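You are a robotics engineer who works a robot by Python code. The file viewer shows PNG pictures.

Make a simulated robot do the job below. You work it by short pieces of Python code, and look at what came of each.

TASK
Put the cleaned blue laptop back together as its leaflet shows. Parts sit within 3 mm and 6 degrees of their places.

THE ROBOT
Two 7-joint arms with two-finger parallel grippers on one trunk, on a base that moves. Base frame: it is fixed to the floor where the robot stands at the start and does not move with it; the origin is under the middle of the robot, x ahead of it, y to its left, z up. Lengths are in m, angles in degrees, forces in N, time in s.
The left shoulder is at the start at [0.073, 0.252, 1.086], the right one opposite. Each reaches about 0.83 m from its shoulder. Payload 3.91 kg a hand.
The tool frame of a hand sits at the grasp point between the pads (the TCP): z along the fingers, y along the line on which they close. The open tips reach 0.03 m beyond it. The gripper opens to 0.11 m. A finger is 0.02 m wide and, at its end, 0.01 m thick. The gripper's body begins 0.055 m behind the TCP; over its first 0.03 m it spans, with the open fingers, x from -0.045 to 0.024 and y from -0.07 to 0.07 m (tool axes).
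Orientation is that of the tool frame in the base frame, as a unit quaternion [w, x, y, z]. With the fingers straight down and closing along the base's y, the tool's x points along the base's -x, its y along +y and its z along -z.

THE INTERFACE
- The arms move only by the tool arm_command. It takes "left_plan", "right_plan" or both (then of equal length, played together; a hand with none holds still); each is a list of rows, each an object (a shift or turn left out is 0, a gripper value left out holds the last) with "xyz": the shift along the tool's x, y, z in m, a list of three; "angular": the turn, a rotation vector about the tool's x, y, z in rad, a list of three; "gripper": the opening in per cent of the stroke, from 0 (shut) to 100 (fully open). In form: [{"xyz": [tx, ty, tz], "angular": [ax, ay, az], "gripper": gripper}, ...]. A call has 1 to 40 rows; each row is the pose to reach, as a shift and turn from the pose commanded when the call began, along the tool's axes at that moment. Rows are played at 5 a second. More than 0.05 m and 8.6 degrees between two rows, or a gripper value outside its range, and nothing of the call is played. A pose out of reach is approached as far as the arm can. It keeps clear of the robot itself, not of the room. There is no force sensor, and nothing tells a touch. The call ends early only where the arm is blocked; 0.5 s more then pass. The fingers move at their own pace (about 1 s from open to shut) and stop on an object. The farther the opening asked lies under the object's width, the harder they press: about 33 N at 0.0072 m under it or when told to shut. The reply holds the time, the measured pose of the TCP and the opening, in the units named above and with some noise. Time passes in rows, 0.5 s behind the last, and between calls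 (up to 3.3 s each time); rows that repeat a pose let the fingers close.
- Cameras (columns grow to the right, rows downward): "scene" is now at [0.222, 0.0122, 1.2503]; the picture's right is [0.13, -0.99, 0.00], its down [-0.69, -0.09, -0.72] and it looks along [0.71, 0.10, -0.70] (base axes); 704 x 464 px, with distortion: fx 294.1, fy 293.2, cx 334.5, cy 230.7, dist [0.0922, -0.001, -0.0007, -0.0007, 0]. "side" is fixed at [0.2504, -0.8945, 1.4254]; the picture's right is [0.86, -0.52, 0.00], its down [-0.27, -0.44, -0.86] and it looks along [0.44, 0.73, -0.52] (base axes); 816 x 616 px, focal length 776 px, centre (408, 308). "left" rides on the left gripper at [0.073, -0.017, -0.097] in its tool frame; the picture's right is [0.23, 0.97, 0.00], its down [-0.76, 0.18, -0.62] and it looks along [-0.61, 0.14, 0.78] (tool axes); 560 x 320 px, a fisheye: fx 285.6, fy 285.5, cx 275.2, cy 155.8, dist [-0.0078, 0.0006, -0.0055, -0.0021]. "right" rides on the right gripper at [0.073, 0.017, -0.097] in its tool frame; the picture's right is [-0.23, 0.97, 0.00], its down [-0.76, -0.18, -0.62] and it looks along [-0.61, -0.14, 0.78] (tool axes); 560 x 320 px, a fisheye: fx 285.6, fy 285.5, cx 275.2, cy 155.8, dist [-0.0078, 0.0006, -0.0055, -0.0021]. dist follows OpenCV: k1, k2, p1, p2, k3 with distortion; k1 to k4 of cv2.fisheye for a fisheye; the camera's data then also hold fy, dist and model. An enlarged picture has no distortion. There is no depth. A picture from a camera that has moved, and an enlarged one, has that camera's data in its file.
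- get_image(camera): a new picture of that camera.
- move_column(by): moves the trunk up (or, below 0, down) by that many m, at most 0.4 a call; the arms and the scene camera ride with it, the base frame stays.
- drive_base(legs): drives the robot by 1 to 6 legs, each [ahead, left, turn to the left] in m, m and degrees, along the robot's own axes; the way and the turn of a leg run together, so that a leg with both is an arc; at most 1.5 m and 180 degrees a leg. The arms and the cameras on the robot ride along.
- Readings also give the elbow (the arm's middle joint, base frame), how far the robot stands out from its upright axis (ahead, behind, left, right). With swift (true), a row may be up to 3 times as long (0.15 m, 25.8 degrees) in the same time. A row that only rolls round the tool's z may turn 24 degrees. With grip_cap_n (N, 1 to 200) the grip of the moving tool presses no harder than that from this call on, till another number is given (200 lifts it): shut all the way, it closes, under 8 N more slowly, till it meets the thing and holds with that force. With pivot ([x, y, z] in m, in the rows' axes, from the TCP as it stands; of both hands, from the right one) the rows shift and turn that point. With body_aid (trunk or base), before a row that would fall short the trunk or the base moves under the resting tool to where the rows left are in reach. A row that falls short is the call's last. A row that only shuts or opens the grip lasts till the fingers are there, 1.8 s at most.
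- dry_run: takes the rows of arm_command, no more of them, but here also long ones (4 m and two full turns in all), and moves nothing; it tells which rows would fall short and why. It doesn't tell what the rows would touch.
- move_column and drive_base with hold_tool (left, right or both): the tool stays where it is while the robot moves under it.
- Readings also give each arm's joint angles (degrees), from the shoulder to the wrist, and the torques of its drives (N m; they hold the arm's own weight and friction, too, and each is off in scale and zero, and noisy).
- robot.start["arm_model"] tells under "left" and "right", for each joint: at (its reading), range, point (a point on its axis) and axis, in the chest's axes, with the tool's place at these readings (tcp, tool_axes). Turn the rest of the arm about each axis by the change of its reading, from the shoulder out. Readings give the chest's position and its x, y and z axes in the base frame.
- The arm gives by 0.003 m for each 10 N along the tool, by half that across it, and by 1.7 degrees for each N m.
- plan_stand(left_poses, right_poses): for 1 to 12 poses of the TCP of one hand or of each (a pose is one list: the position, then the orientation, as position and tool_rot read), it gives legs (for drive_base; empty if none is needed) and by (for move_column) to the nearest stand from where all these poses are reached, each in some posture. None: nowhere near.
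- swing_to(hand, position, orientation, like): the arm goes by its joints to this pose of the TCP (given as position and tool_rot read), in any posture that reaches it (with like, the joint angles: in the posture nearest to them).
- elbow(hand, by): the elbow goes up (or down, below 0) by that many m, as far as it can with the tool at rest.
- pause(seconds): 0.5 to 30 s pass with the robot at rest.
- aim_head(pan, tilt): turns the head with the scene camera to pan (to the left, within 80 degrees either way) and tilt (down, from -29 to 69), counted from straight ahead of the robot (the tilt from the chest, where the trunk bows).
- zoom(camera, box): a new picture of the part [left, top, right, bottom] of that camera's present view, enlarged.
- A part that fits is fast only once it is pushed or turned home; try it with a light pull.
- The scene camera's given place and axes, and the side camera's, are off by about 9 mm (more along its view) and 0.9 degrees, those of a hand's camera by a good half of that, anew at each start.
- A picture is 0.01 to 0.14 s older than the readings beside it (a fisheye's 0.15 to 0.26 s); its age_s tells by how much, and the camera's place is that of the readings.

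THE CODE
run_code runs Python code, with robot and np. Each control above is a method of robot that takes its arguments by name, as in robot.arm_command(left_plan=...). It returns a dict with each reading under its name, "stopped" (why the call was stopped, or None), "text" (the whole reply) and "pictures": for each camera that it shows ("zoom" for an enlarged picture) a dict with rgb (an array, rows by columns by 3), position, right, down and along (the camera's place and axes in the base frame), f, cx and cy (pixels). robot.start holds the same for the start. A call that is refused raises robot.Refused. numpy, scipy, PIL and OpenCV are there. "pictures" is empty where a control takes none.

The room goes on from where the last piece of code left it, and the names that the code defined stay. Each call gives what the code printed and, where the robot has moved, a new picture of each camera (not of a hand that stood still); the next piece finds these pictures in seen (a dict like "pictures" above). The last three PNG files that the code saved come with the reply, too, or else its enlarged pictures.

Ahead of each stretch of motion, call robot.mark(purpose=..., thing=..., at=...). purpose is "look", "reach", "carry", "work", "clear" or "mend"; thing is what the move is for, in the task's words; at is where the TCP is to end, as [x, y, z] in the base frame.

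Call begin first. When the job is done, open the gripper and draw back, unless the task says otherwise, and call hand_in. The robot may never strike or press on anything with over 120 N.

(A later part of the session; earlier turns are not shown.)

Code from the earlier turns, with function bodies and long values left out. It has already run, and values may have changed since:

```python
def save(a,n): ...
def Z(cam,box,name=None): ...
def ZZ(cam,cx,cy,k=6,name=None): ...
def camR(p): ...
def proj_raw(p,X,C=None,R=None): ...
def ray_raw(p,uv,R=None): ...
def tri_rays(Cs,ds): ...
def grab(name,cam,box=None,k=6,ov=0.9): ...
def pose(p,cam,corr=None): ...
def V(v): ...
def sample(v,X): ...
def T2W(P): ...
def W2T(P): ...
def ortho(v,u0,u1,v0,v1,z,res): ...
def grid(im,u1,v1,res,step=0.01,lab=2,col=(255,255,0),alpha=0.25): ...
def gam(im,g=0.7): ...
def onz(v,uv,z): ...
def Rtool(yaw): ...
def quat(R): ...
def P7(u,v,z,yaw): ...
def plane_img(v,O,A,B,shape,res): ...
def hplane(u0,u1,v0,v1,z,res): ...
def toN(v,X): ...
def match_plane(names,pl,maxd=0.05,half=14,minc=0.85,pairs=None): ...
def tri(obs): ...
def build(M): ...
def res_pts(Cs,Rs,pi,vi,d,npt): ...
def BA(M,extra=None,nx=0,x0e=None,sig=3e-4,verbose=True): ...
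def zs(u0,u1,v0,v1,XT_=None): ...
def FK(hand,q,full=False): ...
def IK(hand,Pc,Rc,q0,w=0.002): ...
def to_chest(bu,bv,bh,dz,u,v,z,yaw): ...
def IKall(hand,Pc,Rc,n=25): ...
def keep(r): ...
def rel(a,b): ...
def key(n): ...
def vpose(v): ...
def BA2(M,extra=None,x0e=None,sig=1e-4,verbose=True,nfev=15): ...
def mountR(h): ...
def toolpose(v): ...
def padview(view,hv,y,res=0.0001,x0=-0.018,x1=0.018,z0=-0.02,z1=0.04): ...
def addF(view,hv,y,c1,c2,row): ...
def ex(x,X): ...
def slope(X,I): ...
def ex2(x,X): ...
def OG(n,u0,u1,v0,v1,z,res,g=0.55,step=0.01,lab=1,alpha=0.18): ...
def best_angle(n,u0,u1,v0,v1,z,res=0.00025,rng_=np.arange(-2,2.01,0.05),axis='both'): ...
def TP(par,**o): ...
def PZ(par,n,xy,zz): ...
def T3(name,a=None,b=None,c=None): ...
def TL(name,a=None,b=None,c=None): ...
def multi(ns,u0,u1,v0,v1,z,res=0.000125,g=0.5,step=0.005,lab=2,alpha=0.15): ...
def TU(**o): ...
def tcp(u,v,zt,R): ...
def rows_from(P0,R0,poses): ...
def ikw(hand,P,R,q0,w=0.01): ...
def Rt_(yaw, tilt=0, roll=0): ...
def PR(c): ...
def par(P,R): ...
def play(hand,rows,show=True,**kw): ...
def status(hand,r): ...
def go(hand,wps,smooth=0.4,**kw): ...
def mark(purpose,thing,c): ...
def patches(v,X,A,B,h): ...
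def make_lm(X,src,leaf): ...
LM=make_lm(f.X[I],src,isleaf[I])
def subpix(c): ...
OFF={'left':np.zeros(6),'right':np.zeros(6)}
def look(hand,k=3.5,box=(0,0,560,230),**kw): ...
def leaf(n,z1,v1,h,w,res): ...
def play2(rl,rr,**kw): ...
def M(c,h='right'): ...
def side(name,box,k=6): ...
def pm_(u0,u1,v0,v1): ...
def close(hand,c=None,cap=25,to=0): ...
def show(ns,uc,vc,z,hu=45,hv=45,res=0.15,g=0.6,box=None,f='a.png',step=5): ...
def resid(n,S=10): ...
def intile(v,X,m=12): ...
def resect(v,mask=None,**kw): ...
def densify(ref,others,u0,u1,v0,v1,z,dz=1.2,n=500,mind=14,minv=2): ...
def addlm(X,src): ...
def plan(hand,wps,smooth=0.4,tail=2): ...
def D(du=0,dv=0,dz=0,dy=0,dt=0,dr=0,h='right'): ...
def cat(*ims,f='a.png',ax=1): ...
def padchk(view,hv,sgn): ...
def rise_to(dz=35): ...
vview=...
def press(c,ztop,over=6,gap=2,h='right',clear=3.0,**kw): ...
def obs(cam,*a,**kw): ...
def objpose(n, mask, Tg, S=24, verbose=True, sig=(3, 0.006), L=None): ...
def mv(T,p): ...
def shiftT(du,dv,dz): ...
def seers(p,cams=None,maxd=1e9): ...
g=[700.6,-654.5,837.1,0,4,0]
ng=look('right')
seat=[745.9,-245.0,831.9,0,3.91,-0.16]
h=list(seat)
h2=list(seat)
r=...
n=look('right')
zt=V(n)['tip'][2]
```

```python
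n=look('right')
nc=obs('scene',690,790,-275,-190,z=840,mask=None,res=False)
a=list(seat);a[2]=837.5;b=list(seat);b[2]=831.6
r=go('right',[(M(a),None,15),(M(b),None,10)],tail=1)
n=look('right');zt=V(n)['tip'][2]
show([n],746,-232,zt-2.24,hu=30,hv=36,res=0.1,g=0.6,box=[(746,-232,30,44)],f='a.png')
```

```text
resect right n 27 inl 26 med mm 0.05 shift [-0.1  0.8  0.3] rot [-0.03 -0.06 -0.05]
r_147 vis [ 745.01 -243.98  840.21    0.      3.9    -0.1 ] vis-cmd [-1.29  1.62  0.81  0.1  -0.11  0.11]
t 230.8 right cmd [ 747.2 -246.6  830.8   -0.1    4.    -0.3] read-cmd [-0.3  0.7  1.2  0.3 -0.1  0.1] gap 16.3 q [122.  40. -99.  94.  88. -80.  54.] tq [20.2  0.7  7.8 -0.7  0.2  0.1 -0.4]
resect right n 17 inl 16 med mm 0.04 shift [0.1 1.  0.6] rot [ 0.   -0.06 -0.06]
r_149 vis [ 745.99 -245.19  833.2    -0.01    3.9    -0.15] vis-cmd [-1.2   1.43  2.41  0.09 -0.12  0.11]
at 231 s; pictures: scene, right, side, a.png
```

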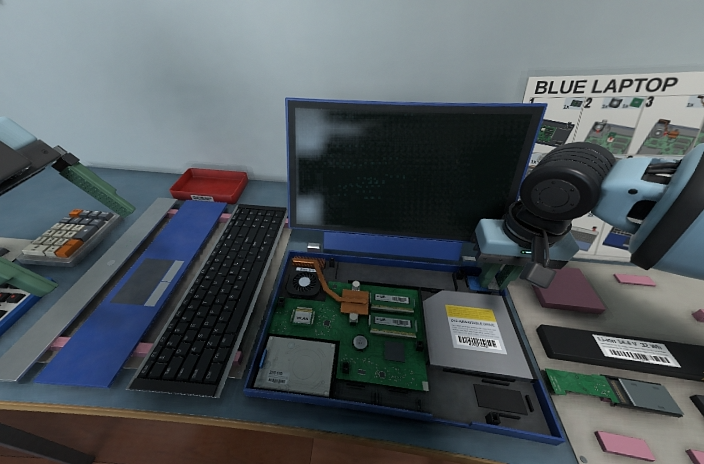

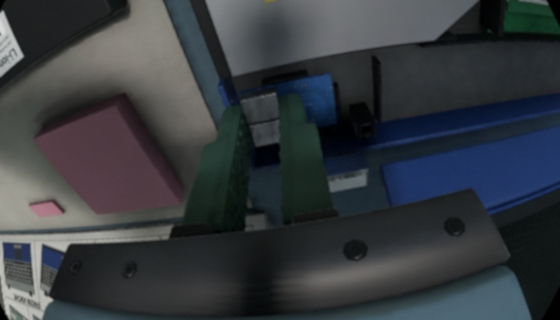

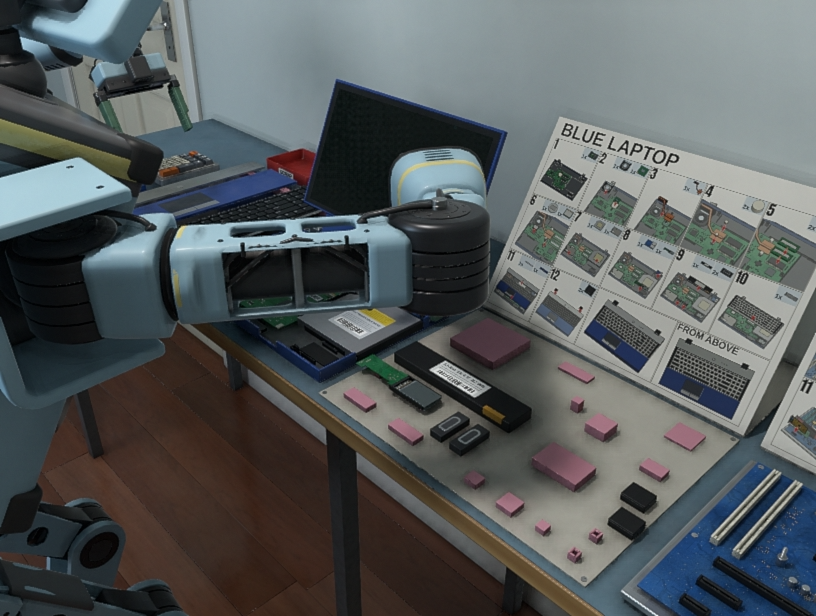

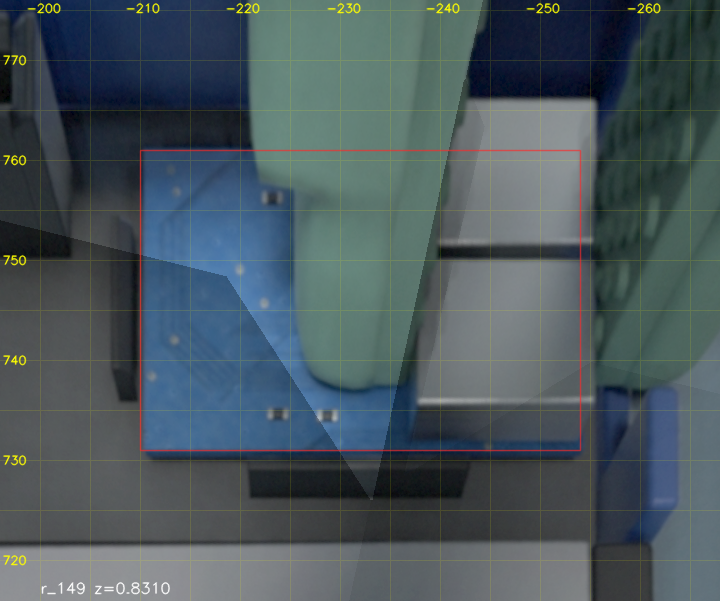

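```python
mark('work','USB board',seat)
r=go('right',[(D(dz=-4.5),None,10)],tail=1)
o0=OFF['right'].copy()
n=look('right');zt=V(n)['tip'][2]
show([n],746,-232,zt-2.24,hu=30,hv=36,res=0.1,g=0.6,box=[(746,-232,30,44)],f='a.png')
```

```text
t 232.3 right cmd [ 747.2 -246.6  826.3   -0.1    4.    -0.3] read-cmd [-0.3  1.5  4.3  0.3 -0.1  0.1] gap 16.3 q [122.  40. -99.  94.  88. -80.  53.] tq [17.3  2.1  5.6 -2.2 -0.8 -0.  -0.4]
resect right n 14 inl 13 med mm 0.05 shift [-1.4  1.1  1.1] rot [-0.04 -0.05 -0.08]
r_150 vis [ 745.65 -244.69  832.34   -0.01    3.99   -0.24] vis-cmd [-1.54  1.92  6.05  0.09 -0.03  0.02]
at 232 s; pictures: scene, side, a.png
```

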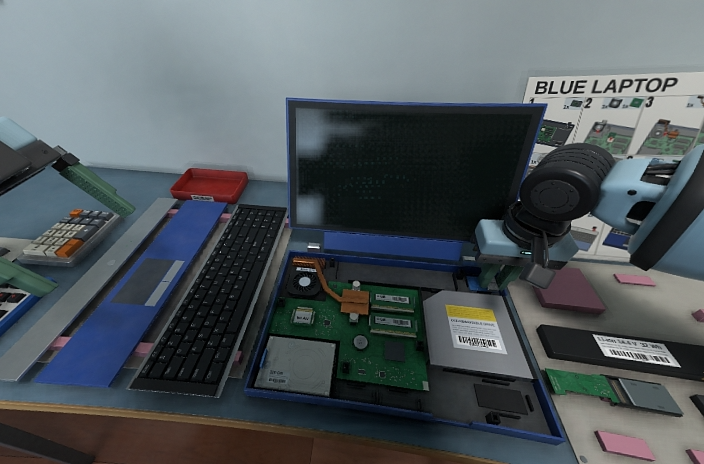

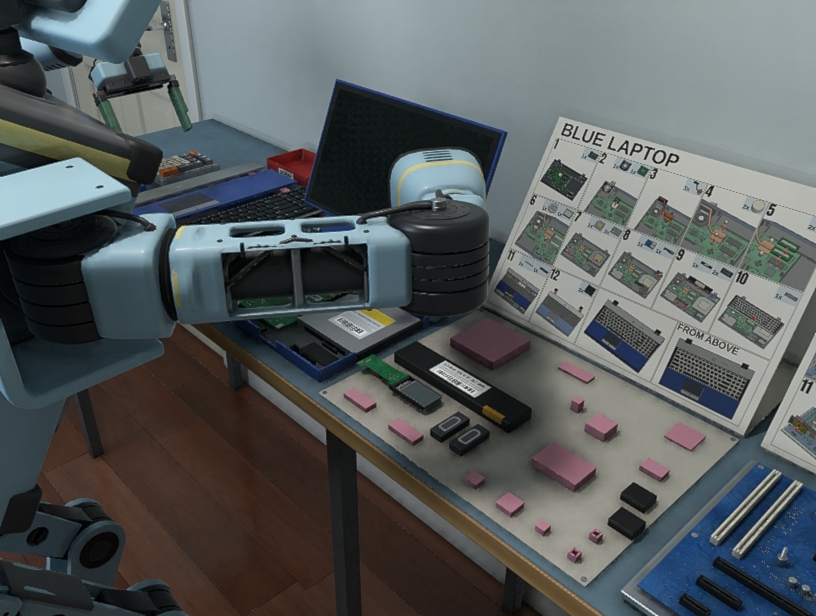

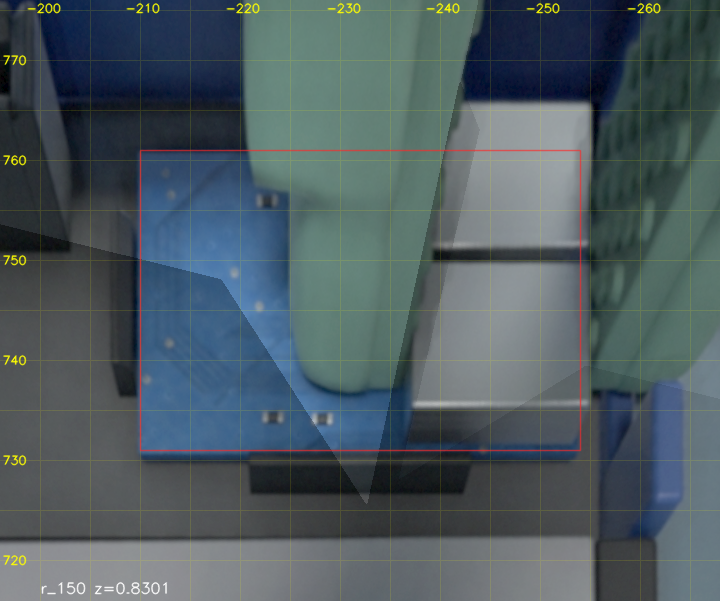

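```python
for o in seers([596,-340,838])[:10]: print(o)
print()
for o in seers([566,-200,829])[:10]: print(o)
print()
for o in seers([566,-130,829])[:10]: print(o)
```

```text
('r_126', 135, [71, 1, 115])
('r_124', 136, [71, -18, 116])
('r_74', 160, [-77, -57, 129])
('r_114', 191, [140, -34, 126])
('r_113', 192, [141, -34, 126])
('r_112', 193, [139, -29, 132])
('r_109', 200, [139, -29, 142])
('r_116', 200, [143, -35, 136])
('r_64', 206, [-78, -142, 128])
('r_10', 244, [-122, -165, 132])

('r_121', 149, [72, -23, 129])
('r_118', 161, [71, -22, 143])
('r_126', 212, [101, -139, 124])
('r_124', 225, [101, -158, 125])
('r_87', 235, [-25, 191, 136])
('r_62', 242, [10, 203, 131])
('r_63', 242, [10, 204, 131])
('r_60', 249, [10, 204, 144])
('r_109', 282, [169, -169, 151])
('r_116', 285, [173, -175, 145])

('r_77', 150, [61, -17, 136])
('r_72', 166, [104, -18, 129])
('r_13', 170, [90, 43, 138])
('r_67', 173, [103, -18, 139])
('r_121', 174, [72, -93, 129])
('r_39', 180, [38, 115, 134])
('r_87', 183, [-25, 121, 136])
('r_118', 184, [71, -92, 143])
('r_62', 187, [10, 133, 131])
('r_63', 187, [10, 134, 131])
at 232 s; pictures: none, as the robot has not moved
```

```python
ims=[show([k],596,-338,839.6,hu=30,hv=76,res=0.12,g=0.6,f=None) for k in ['r_126','r_74','r_114']]
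cat(*ims,ax=0,f='a.png')
ims=[show([k],563,-180,828.9,hu=40,hv=84,res=0.13,g=0.5,f=None) for k in ['r_121','r_77']]
cat(*ims,ax=0,f='b.png')
ims=[show([k],563,-180,828.9,hu=40,hv=84,res=0.13,g=0.5,f=None) for k in ['r_87','r_126']]
cat(*ims,ax=0,f='c.png')
```

```text
at 232 s; pictures: a.png, b.png, c.png
```

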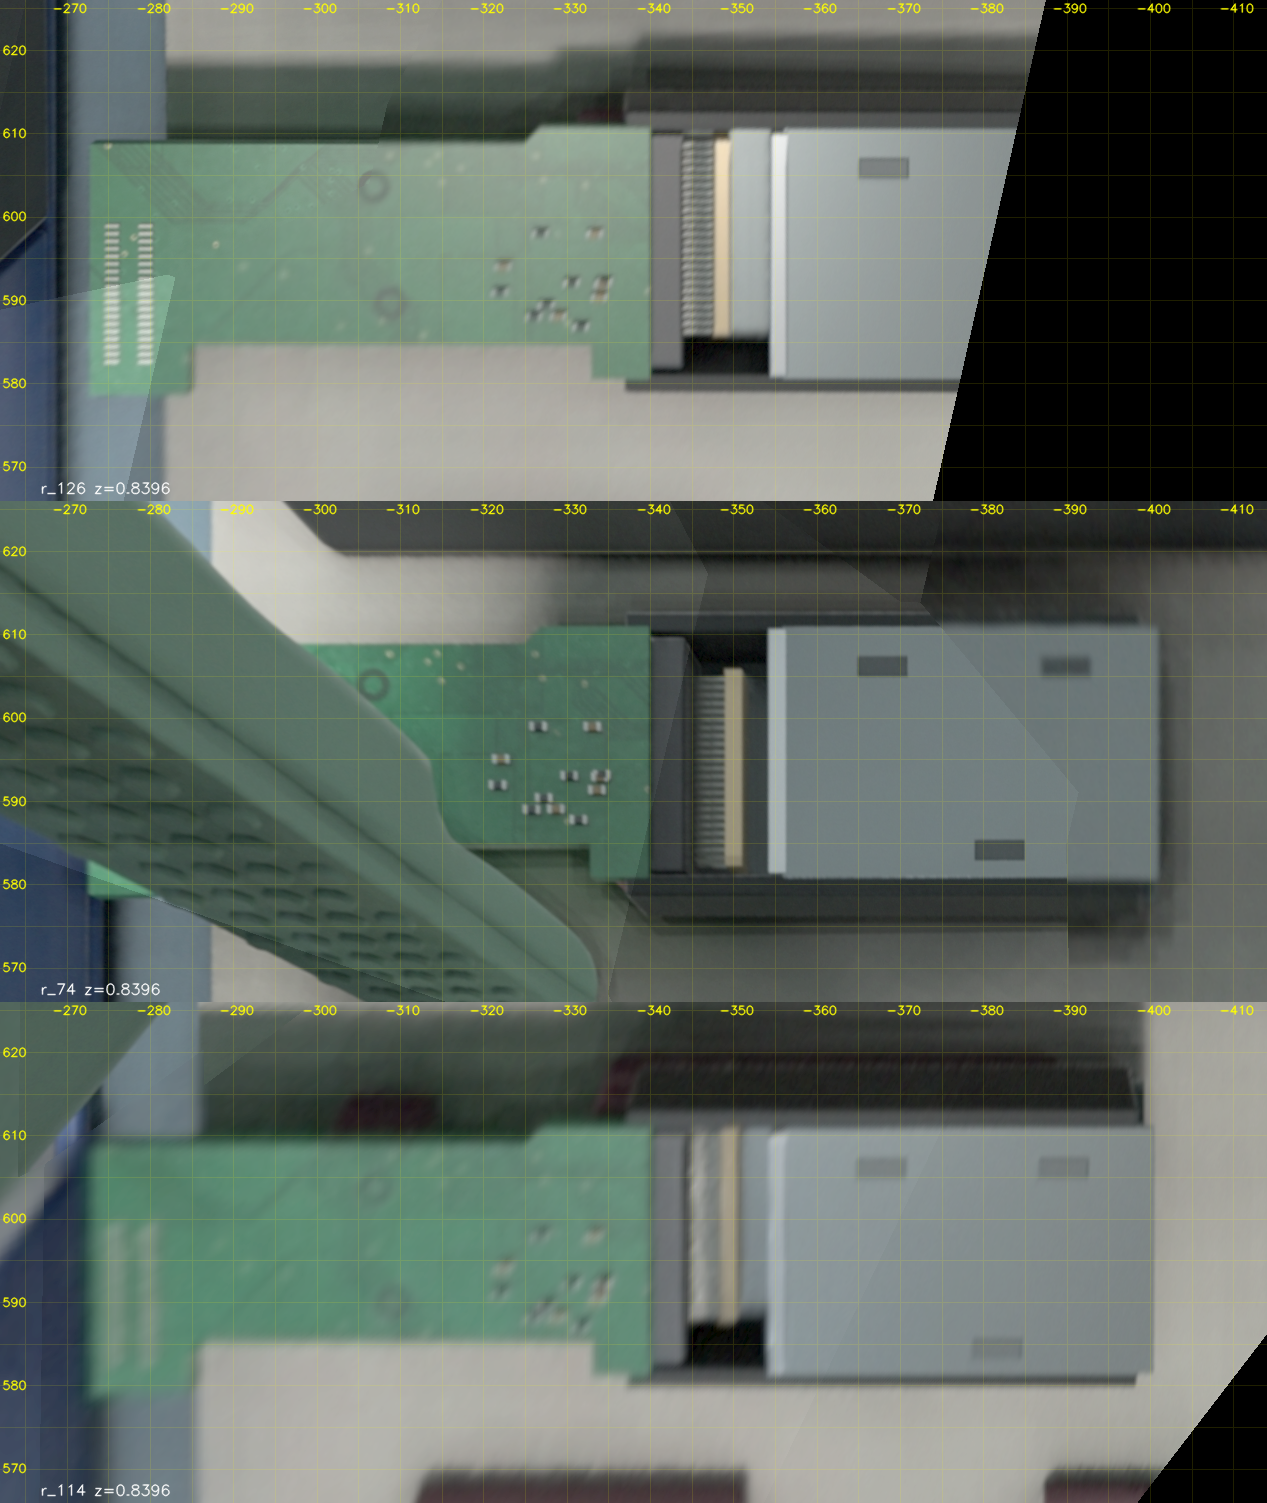

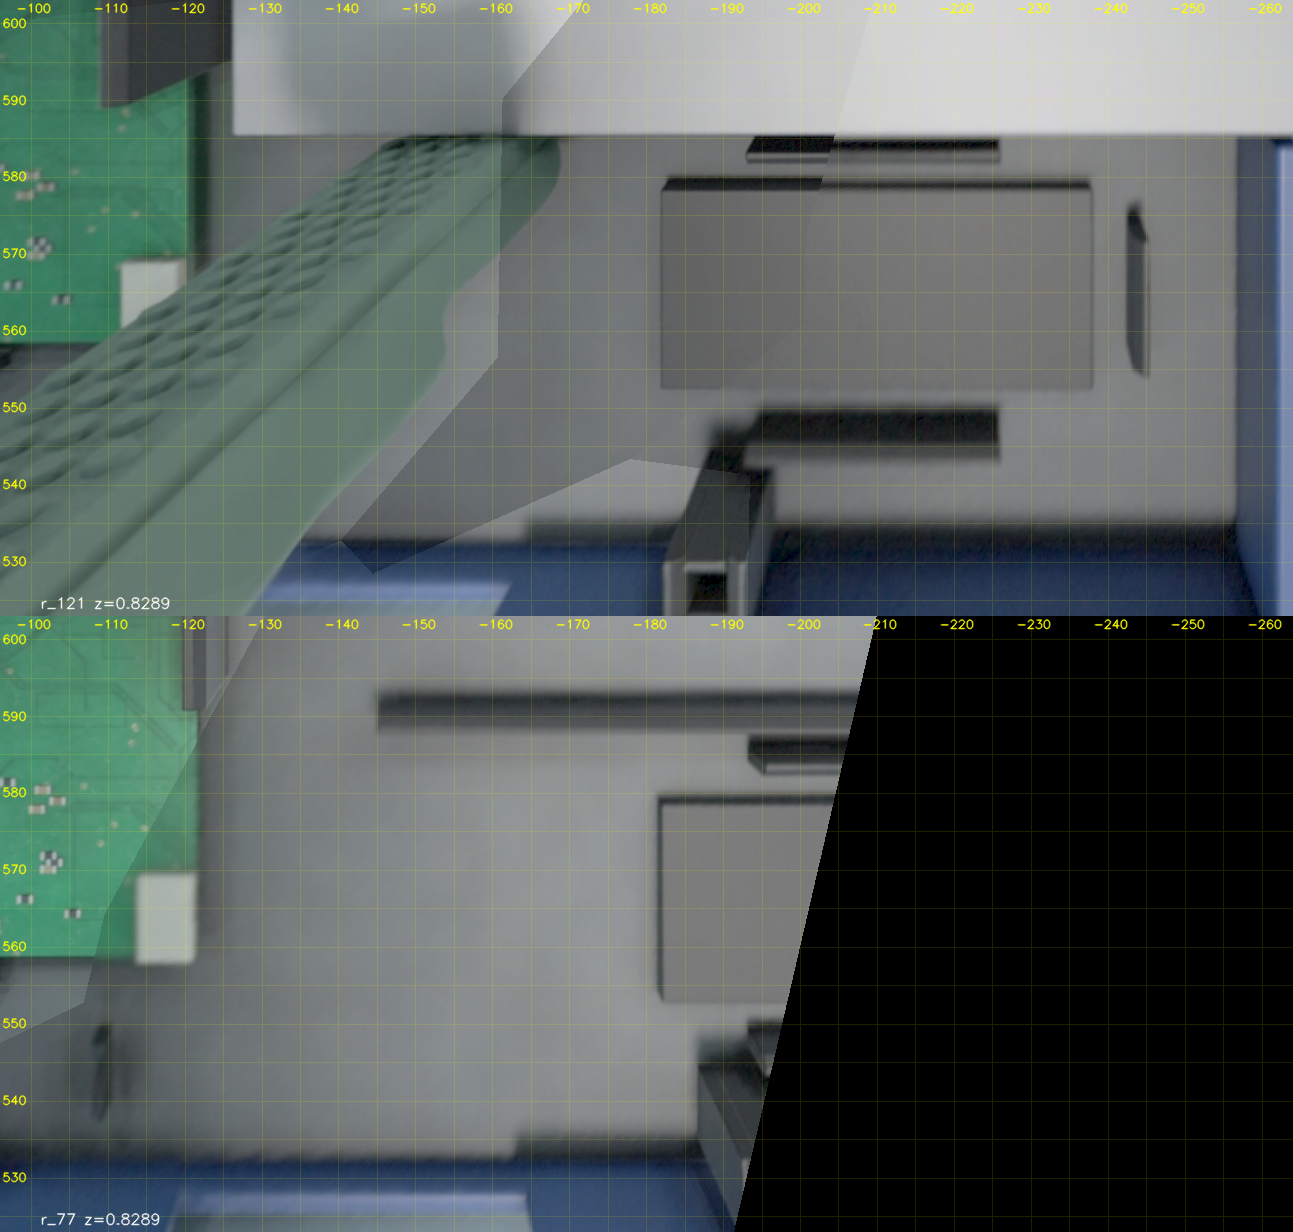

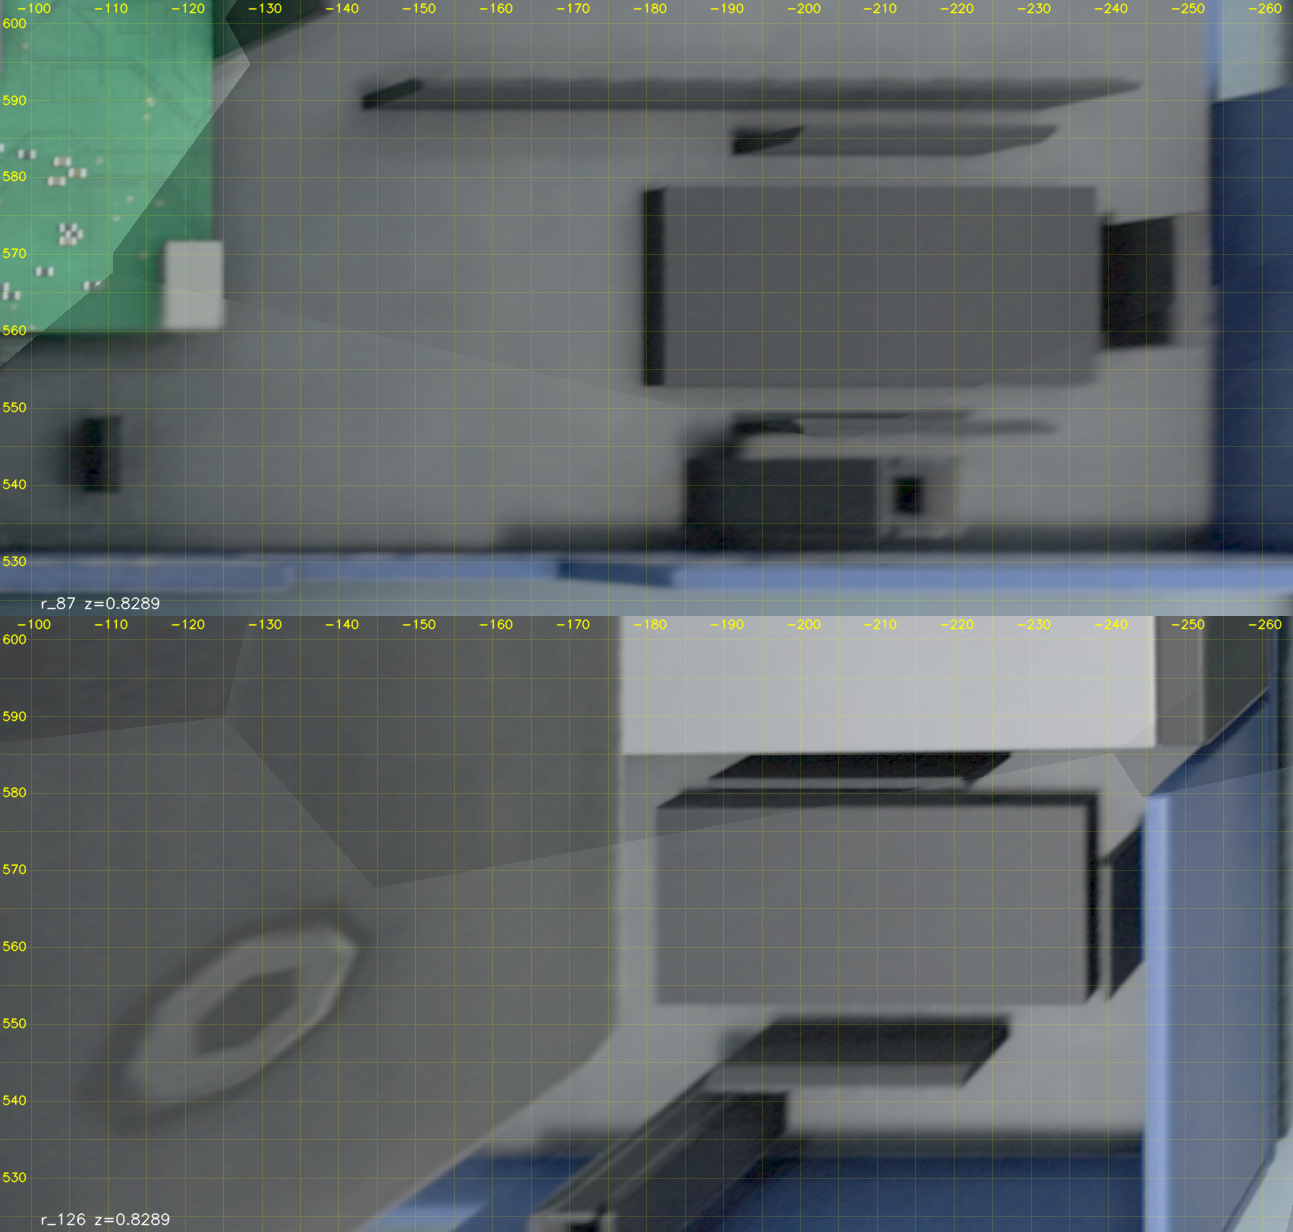

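```python
nc=obs('scene',600,790,-275,-60,z=835,mask=None)
show(['r_150',nc],746,-232,830.1,hu=26,hv=32,res=0.1,g=0.6,box=[(746,-232,30,44)],f='a.png')
cat(vview('r_150',731,-232,824,842,'v',hw=28,res=0.06,g=0.5),vview('r_145',686,-641.2,829.4,847.4,'v',hw=28,res=0.06,g=0.6),ax=0,f='b.png')
```

```text
resect scene n 31 inl 30 med mm 0.02 shift [-0.4 -0.6 -0.5] rot [ 0.06 -0.07  0.01]
at 232 s; pictures: a.png, b.png
```

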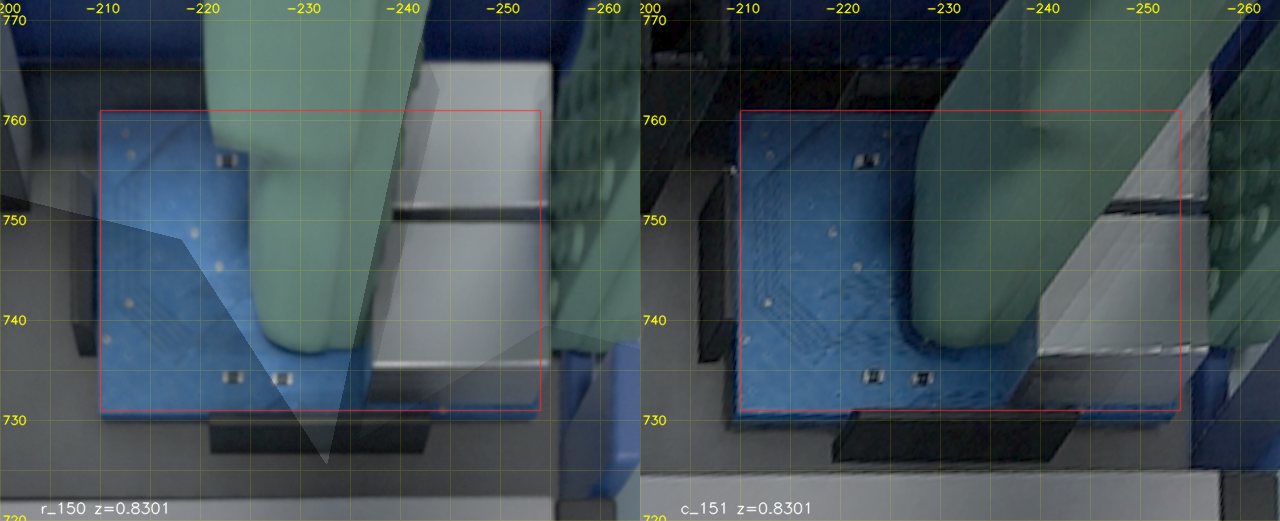

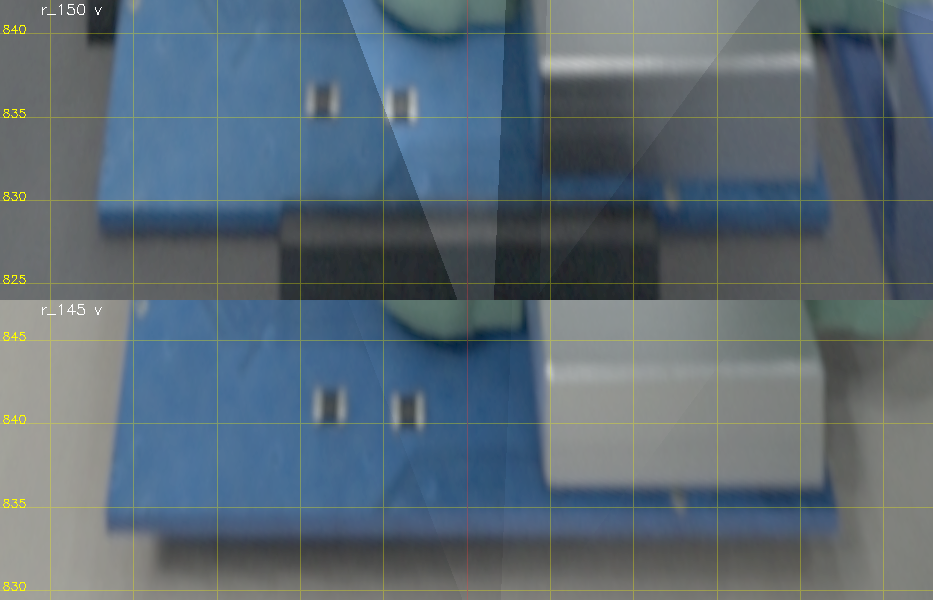

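```python
OFF['right']=np.array([-0.8,0.8,1.5,0.1,-0.1,0.1])
mark('clear','USB board',[746,-245,870,0,4,0])
go('right',[(D(dz=4.2),None,20),('wait',0.3,23),(D(dz=40),23,70)],tail=0)
cg=[596.85,-312.5,837.0,90,0,0]
mark('reach','card reader',cg)
r=go('right',[(M([690,-262,885,25,3,0]),28,160),(M([597,-312,870,90,0,0]),34,160),(M([596.85,-312.5,849,90,0,0]),34,60)])
n=look('right')
show([n],596,-338,839.6,hu=30,hv=76,res=0.12,g=0.6,f='a.png',box=[(595.65,-368.6,33.2,63.8),(596.85,-305,24.3,40)])
nc=obs('scene',600,790,-275,-60,z=835,mask=None)
show([nc],746,-232,829.7,hu=26,hv=32,res=0.1,g=0.6,box=[(746,-232,30,44)],f='b.png')
```

```text
t 234.5 right cmd [ 747.2 -246.6  866.3   -0.1    4.    -0.3] read-cmd [-1.6 -0.2 -0.1  0.1 -0.1 -0.1] gap 22.9 q [126.  41. -98.  95.  91. -83.  53.] tq [22.   0.1  8.9 -0.6  0.2  0.1 -0.3]
t 238.2 right cmd [ 597.6 -313.3  847.5   89.9    0.1   -0.1] read-cmd [ 1.1 -0.3  0.4  0.1  0.2  0. ] gap 34.1 q [123.  65. -97. 126.  88. -85. -30.] tq [14.5  0.2  7.8 -0.1  0.3  0.1 -0.3]
resect right n 56 inl 52 med mm 0.07 shift [-0.4  0.4  0.8] rot [ 0.07  0.1  -0.12]
r_152 vis [ 597.71 -313.96  850.15   89.95    0.39   -0.19] vis-cmd [ 0.06 -0.66  2.65  0.05  0.29 -0.09]
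resect scene n 29 inl 28 med mm 0.01 shift [-0.  -0.1  0.1] rot [ 0.01  0.   -0.  ]
at 238 s; pictures: scene, right, side, a.png, b.png
```

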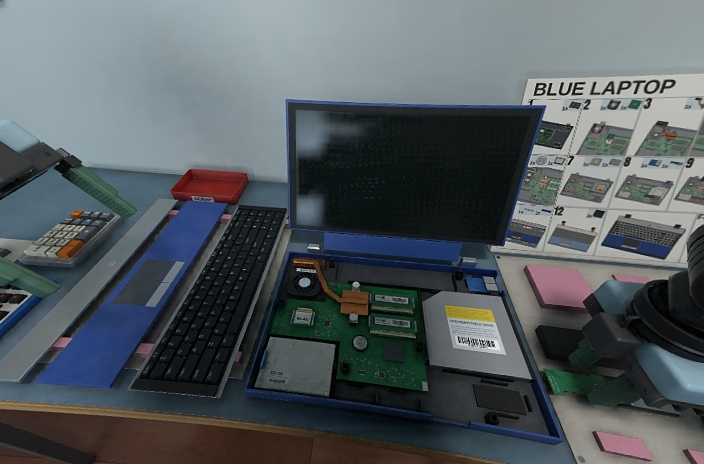

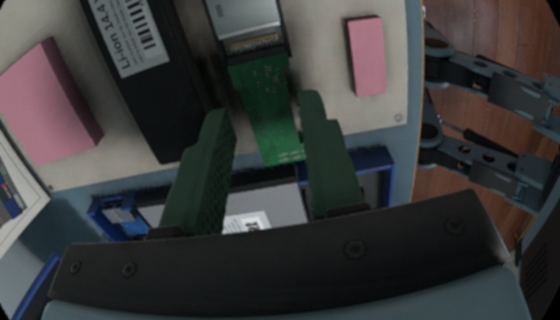

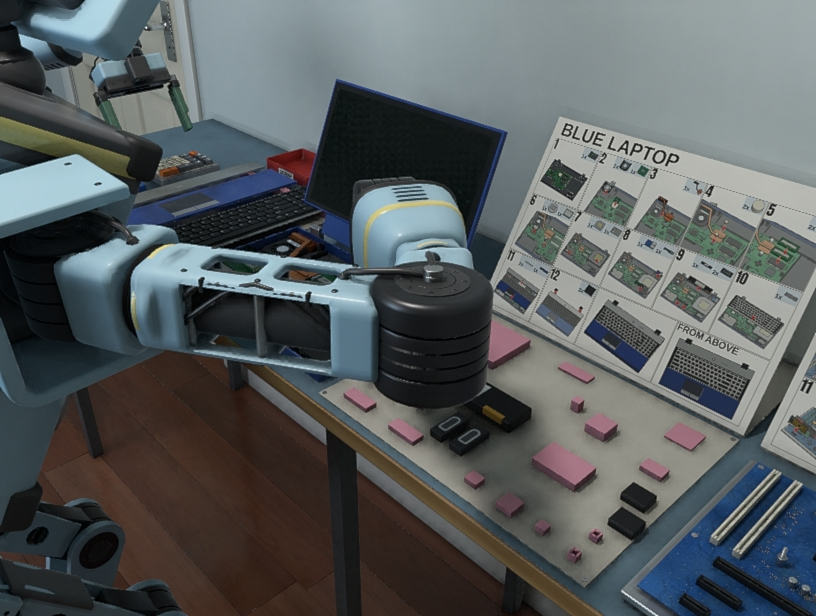

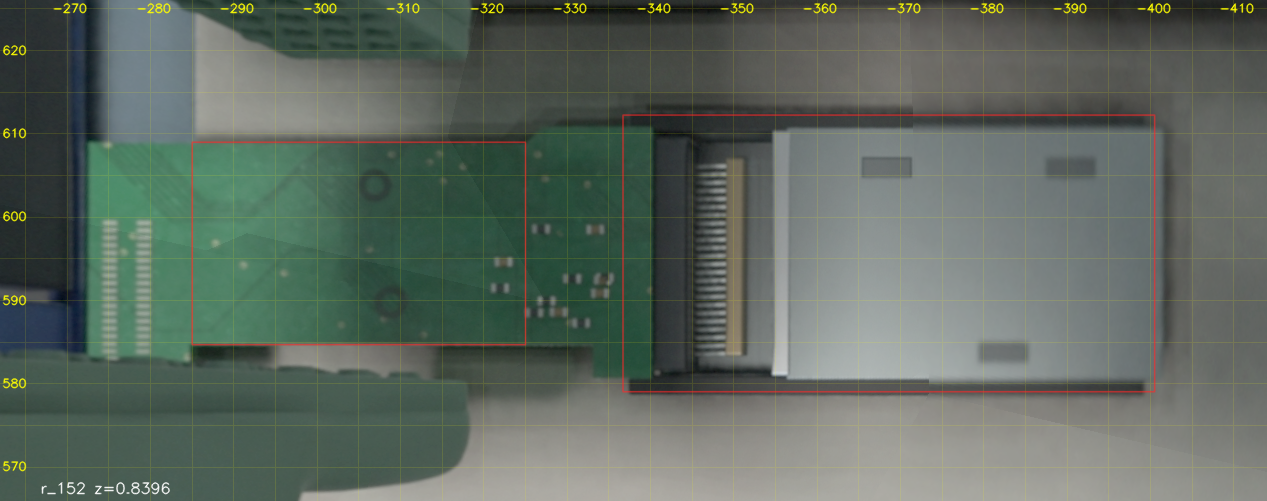

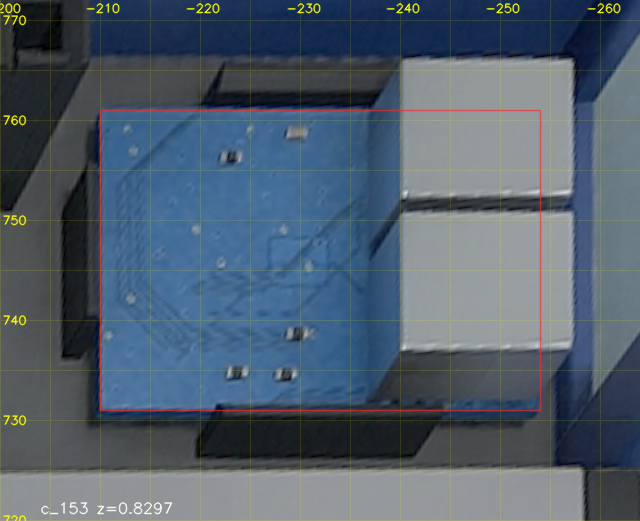

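```python
mCR=pm_(575,615,-403,-270)&LM['on'];print(mCR.sum());LM['on']&=~pm_(575,615,-403,-270)
n=look('right');T0=objpose(n,mCR,shiftT(0,0,0));print(mv(T0,[[596.85,-312.5,839.6],[595.8,-369,839.6]]))
go('right',[(M([596.8,-312.5,836.9,90,0,0]),31,30)],tail=1)
print('gap',close('right',cap=25))
ng=look('right');Tg=objpose(ng,mCR,T0);print(mv(Tg,[[596.85,-312.5,839.6],[595.8,-369,839.6]]))
show([ng],596,-338,839.6,hu=30,hv=76,res=0.12,g=0.6,f='a.png',box=[(595.65,-369.4,33.2,64.2),(596.85,-305,24.3,40)])
```

```text
43
resect right n 43 inl 43 med mm 0.06 shift [-0.4  0.5  0.2] rot [ 0.01 -0.02 -0.08]
r_154 vis [ 597.9  -313.96  849.55   89.98    0.33   -0.07] vis-cmd [ 0.25 -0.66  2.05  0.08  0.23  0.03]
part in r_154 n 16 inl 16 med 0.04 rot(u,v,z) [ 0.04 -0.27 -0.12]
[[ 596.9 -313.   839.6]
 [ 595.7 -369.5  839.5]]
t 239.9 right cmd [ 596.5 -311.8  834.9   89.9   -0.2   -0. ] read-cmd [-0.5  0.5 -0.6  0.  -0.   0.1] gap 31.8 q [ 124.   64. -101.  126.   87.  -83.  -29.] tq [14.1  0.4  7.5 -0.3  0.2  0.2 -0.4]
t 240.8 right cmd [ 596.5 -311.8  834.9   89.9   -0.2   -0. ] read-cmd [-0.5  0.4 -0.6  0.  -0.   0.1] gap 23.3 q [ 124.   64. -101.  126.   87.  -83.  -29.] tq [14.4  0.4  7.7  0.   0.2  0.1 -0.4]
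gap 23.3
resect right n 43 inl 43 med mm 0.06 shift [ 0.1  1.3 -0.1] rot [0.04 0.01 0.01]
r_155 vis [ 595.67 -312.18  836.24   90.     -0.23    0.04] vis-cmd [-0.87 -0.34  1.38  0.08 -0.01  0.06]
part in r_155 n 6 inl 5 med 0.06 rot(u,v,z) [ 0.3  -0.53  0.19]
[[ 596.4 -313.2  839.7]
 [ 595.5 -369.7  839.4]]
at 241 s; pictures: scene, right, side, a.png
```

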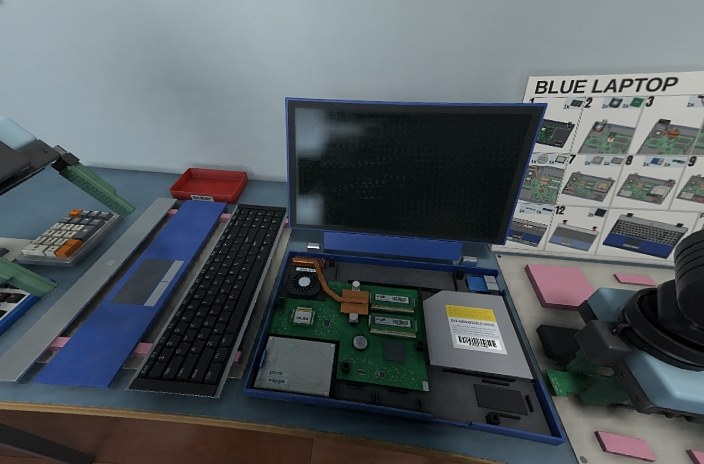

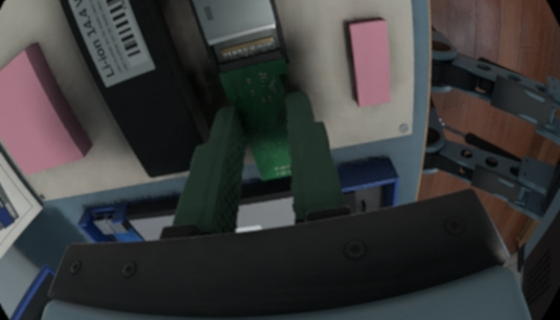

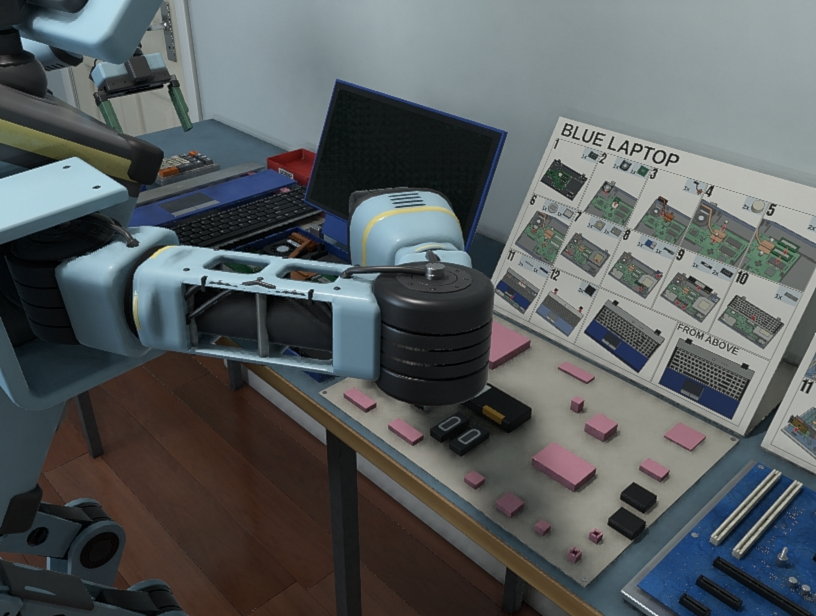

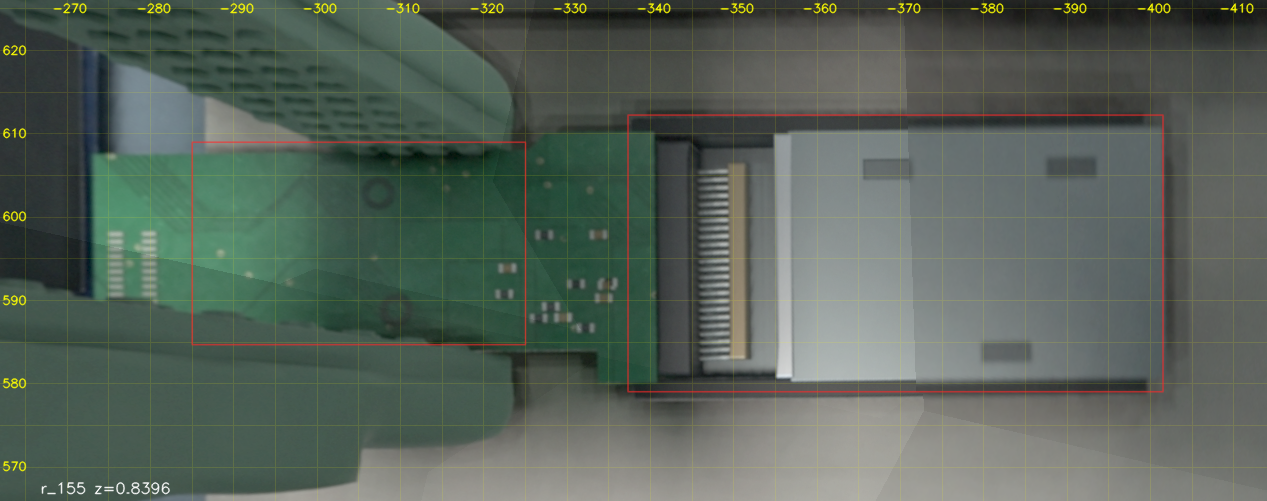

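```python
seat=[566.6,-152.4,831.6,90,0,0];mark('carry','card reader',seat)
OFF['right']=np.array([-0.8,0.6,1.3,0.1,0,0.05])
r=go('right',[(D(dz=18),None,60),(M([592,-290,868,90,0,0]),None,120),(M([567,-160,868,90,0,0]),None,160),(M([566.6,-152.4,843,90,0,0]),None,60)])
n=look('right');zt=V(n)['tip'][2];print(r['right_finger_gap'])
Th=objpose(n,mCR,shiftT(-30,159.4,zt-836.24));print(mv(Th,[[596.85,-312.5,839.6],[595.8,-369,839.6]]))
nc=obs('scene',530,620,-262,-60,z=838,mask=None)
ims=[show([k],566,-180,zt+3.3,hu=30,hv=78,res=0.12,g=0.6,f=None,box=[(565.7,-209.7,33.2,64.2),(566.85,-145.3,24.3,40)]) for k in (n,nc)]
cat(*ims,ax=0)
```

```text
t 243.5 right cmd [ 567.4 -153.   841.7   89.9    0.    -0. ] read-cmd [-0.  -0.6 -0.6  0.1  0.2  0.1] gap 23.0 q [125.  38. -99. 128.  88. -83.  -0.] tq [16.9  1.4  7.5 -0.2  0.3  0.1 -0.4]
resect right n 4 inl 4 med mm 0.04 shift [-1.1  0.3  0.9] rot [ 0.02  0.03 -0.01]
r_156 vis [ 566.92 -153.3   843.96   90.03    0.1     0.  ] vis-cmd [-0.48 -0.3   2.26  0.13  0.1   0.05]
0.023
part in r_156 n 8 inl 8 med 0.08 rot(u,v,z) [0.56 0.01 0.64]
[[ 567.2 -154.4  847.2]
 [ 566.7 -210.9  846.7]]
resect scene n 24 inl 24 med mm 0.01 shift [-0.1  0.1  0.2] rot [-0.    0.   -0.01]
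at 244 s; pictures: scene, right, side, a.png
```

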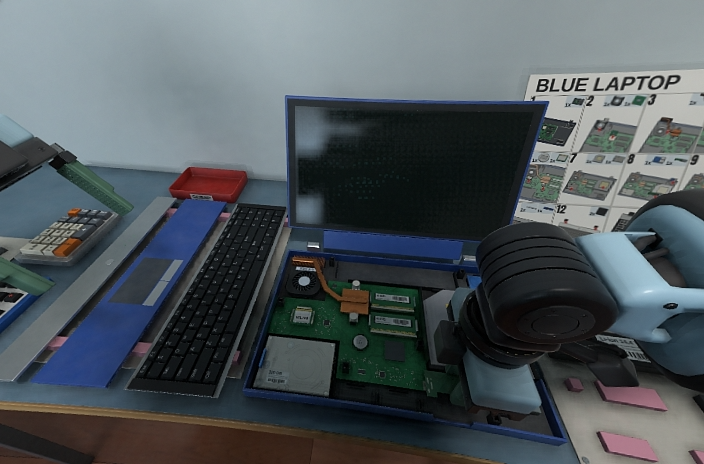

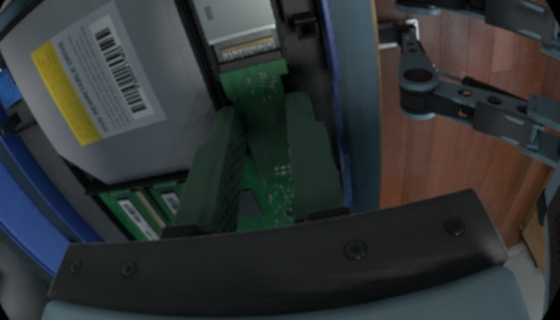

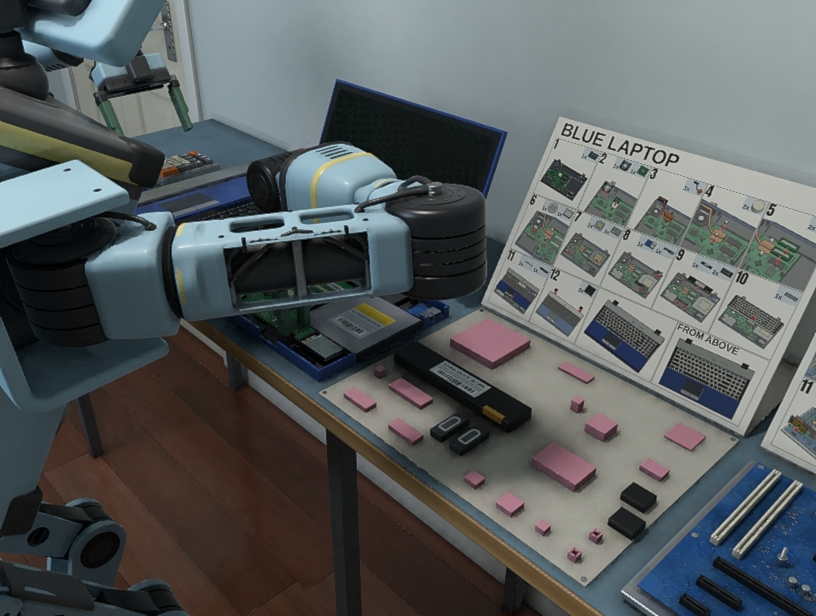

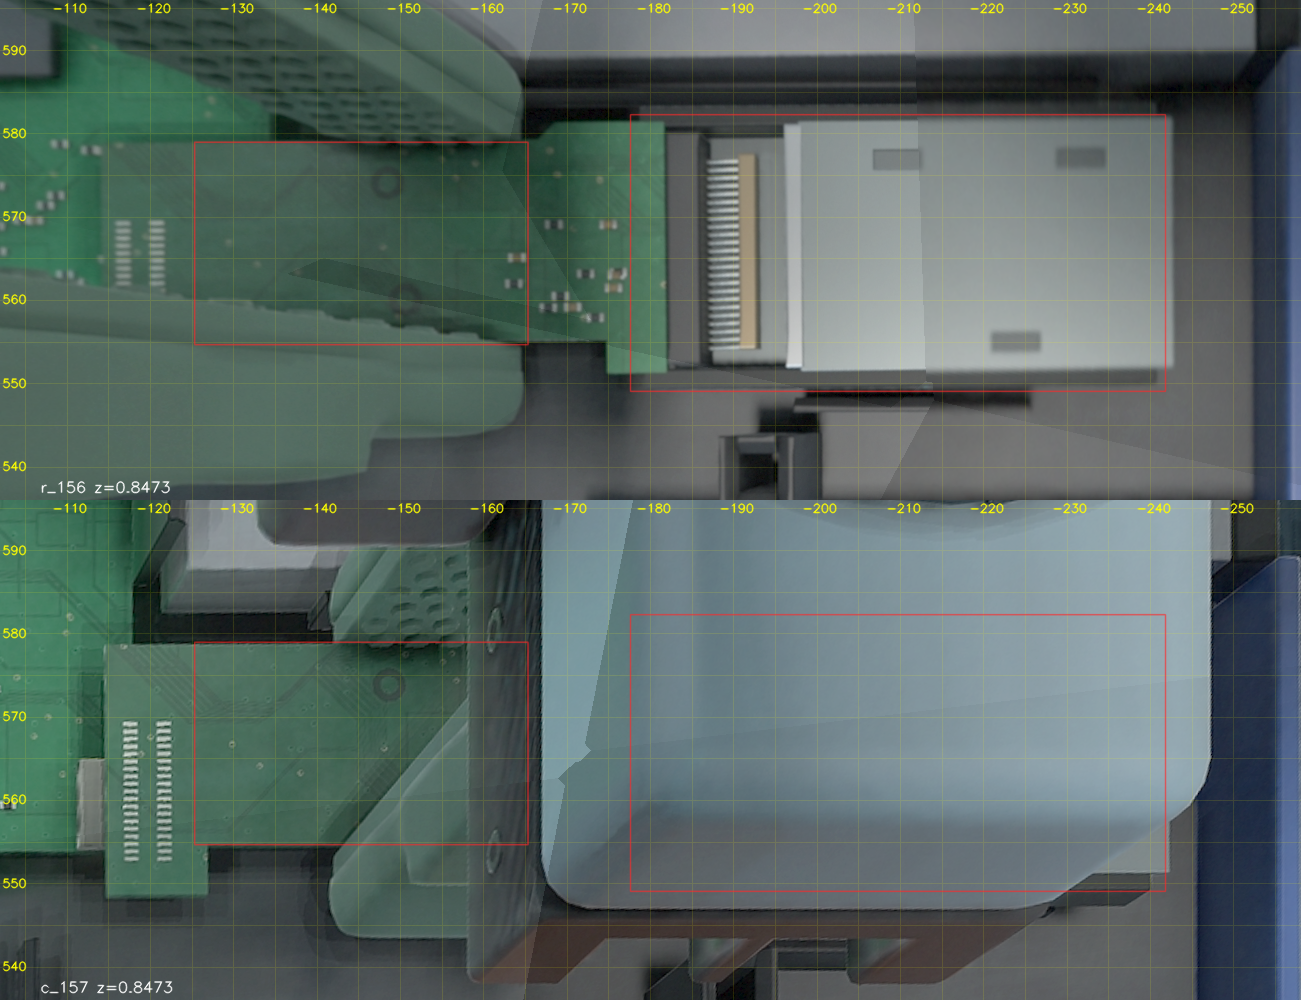

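```python
r=go('right',[(D(-0.1,1.3,-3.5,-0.65),None,15),(D(-0.1,1.3,-9.5,-0.65),None,12)],tail=1)
n=look('right');zt=V(n)['tip'][2]
Th=objpose(n,mCR,shiftT(-30,159.4,zt-836.24));print(mv(Th,[[596.85,-312.5,839.6],[595.8,-369,839.6]]))
nc=obs('scene',530,620,-262,-60,z=838,mask=None)
ims=[show([k],566,-180,zt+3.1,hu=30,hv=78,res=0.12,g=0.6,f=None,box=[(565.7,-209.7,33.2,64.2),(566.85,-145.3,24.3,40)]) for k in (n,nc)]
cat(*ims,ax=0)
```

```text
t 245.2 right cmd [ 567.3 -151.7  832.2   89.2    0.    -0. ] read-cmd [-0.3 -0.1 -0.7  0.3  0.3  0.1] gap 23.0 q [ 124.   37. -100.  128.   87.  -82.    0.] tq [17.4  0.8  7.5  0.   0.3  0.1 -0.4]
resect right n 6 inl 6 med mm 0.02 shift [0.2 1.5 1.1] rot [ 0.03 -0.02  0.02]
r_158 vis [ 566.55 -152.1   834.09   89.43    0.2    -0.04] vis-cmd [-0.75 -0.4   1.89  0.18  0.2   0.01]
part in r_158 n 8 inl 8 med 0.08 rot(u,v,z) [ 0.69 -0.28  0.03]
[[ 566.8 -153.2  837.3]
 [ 565.8 -209.7  836.6]]
resect scene n 23 inl 23 med mm 0.01 shift [-0.1 -0.   0.2] rot [-0.    0.   -0.01]
at 245 s; pictures: scene, right, side, a.png
```

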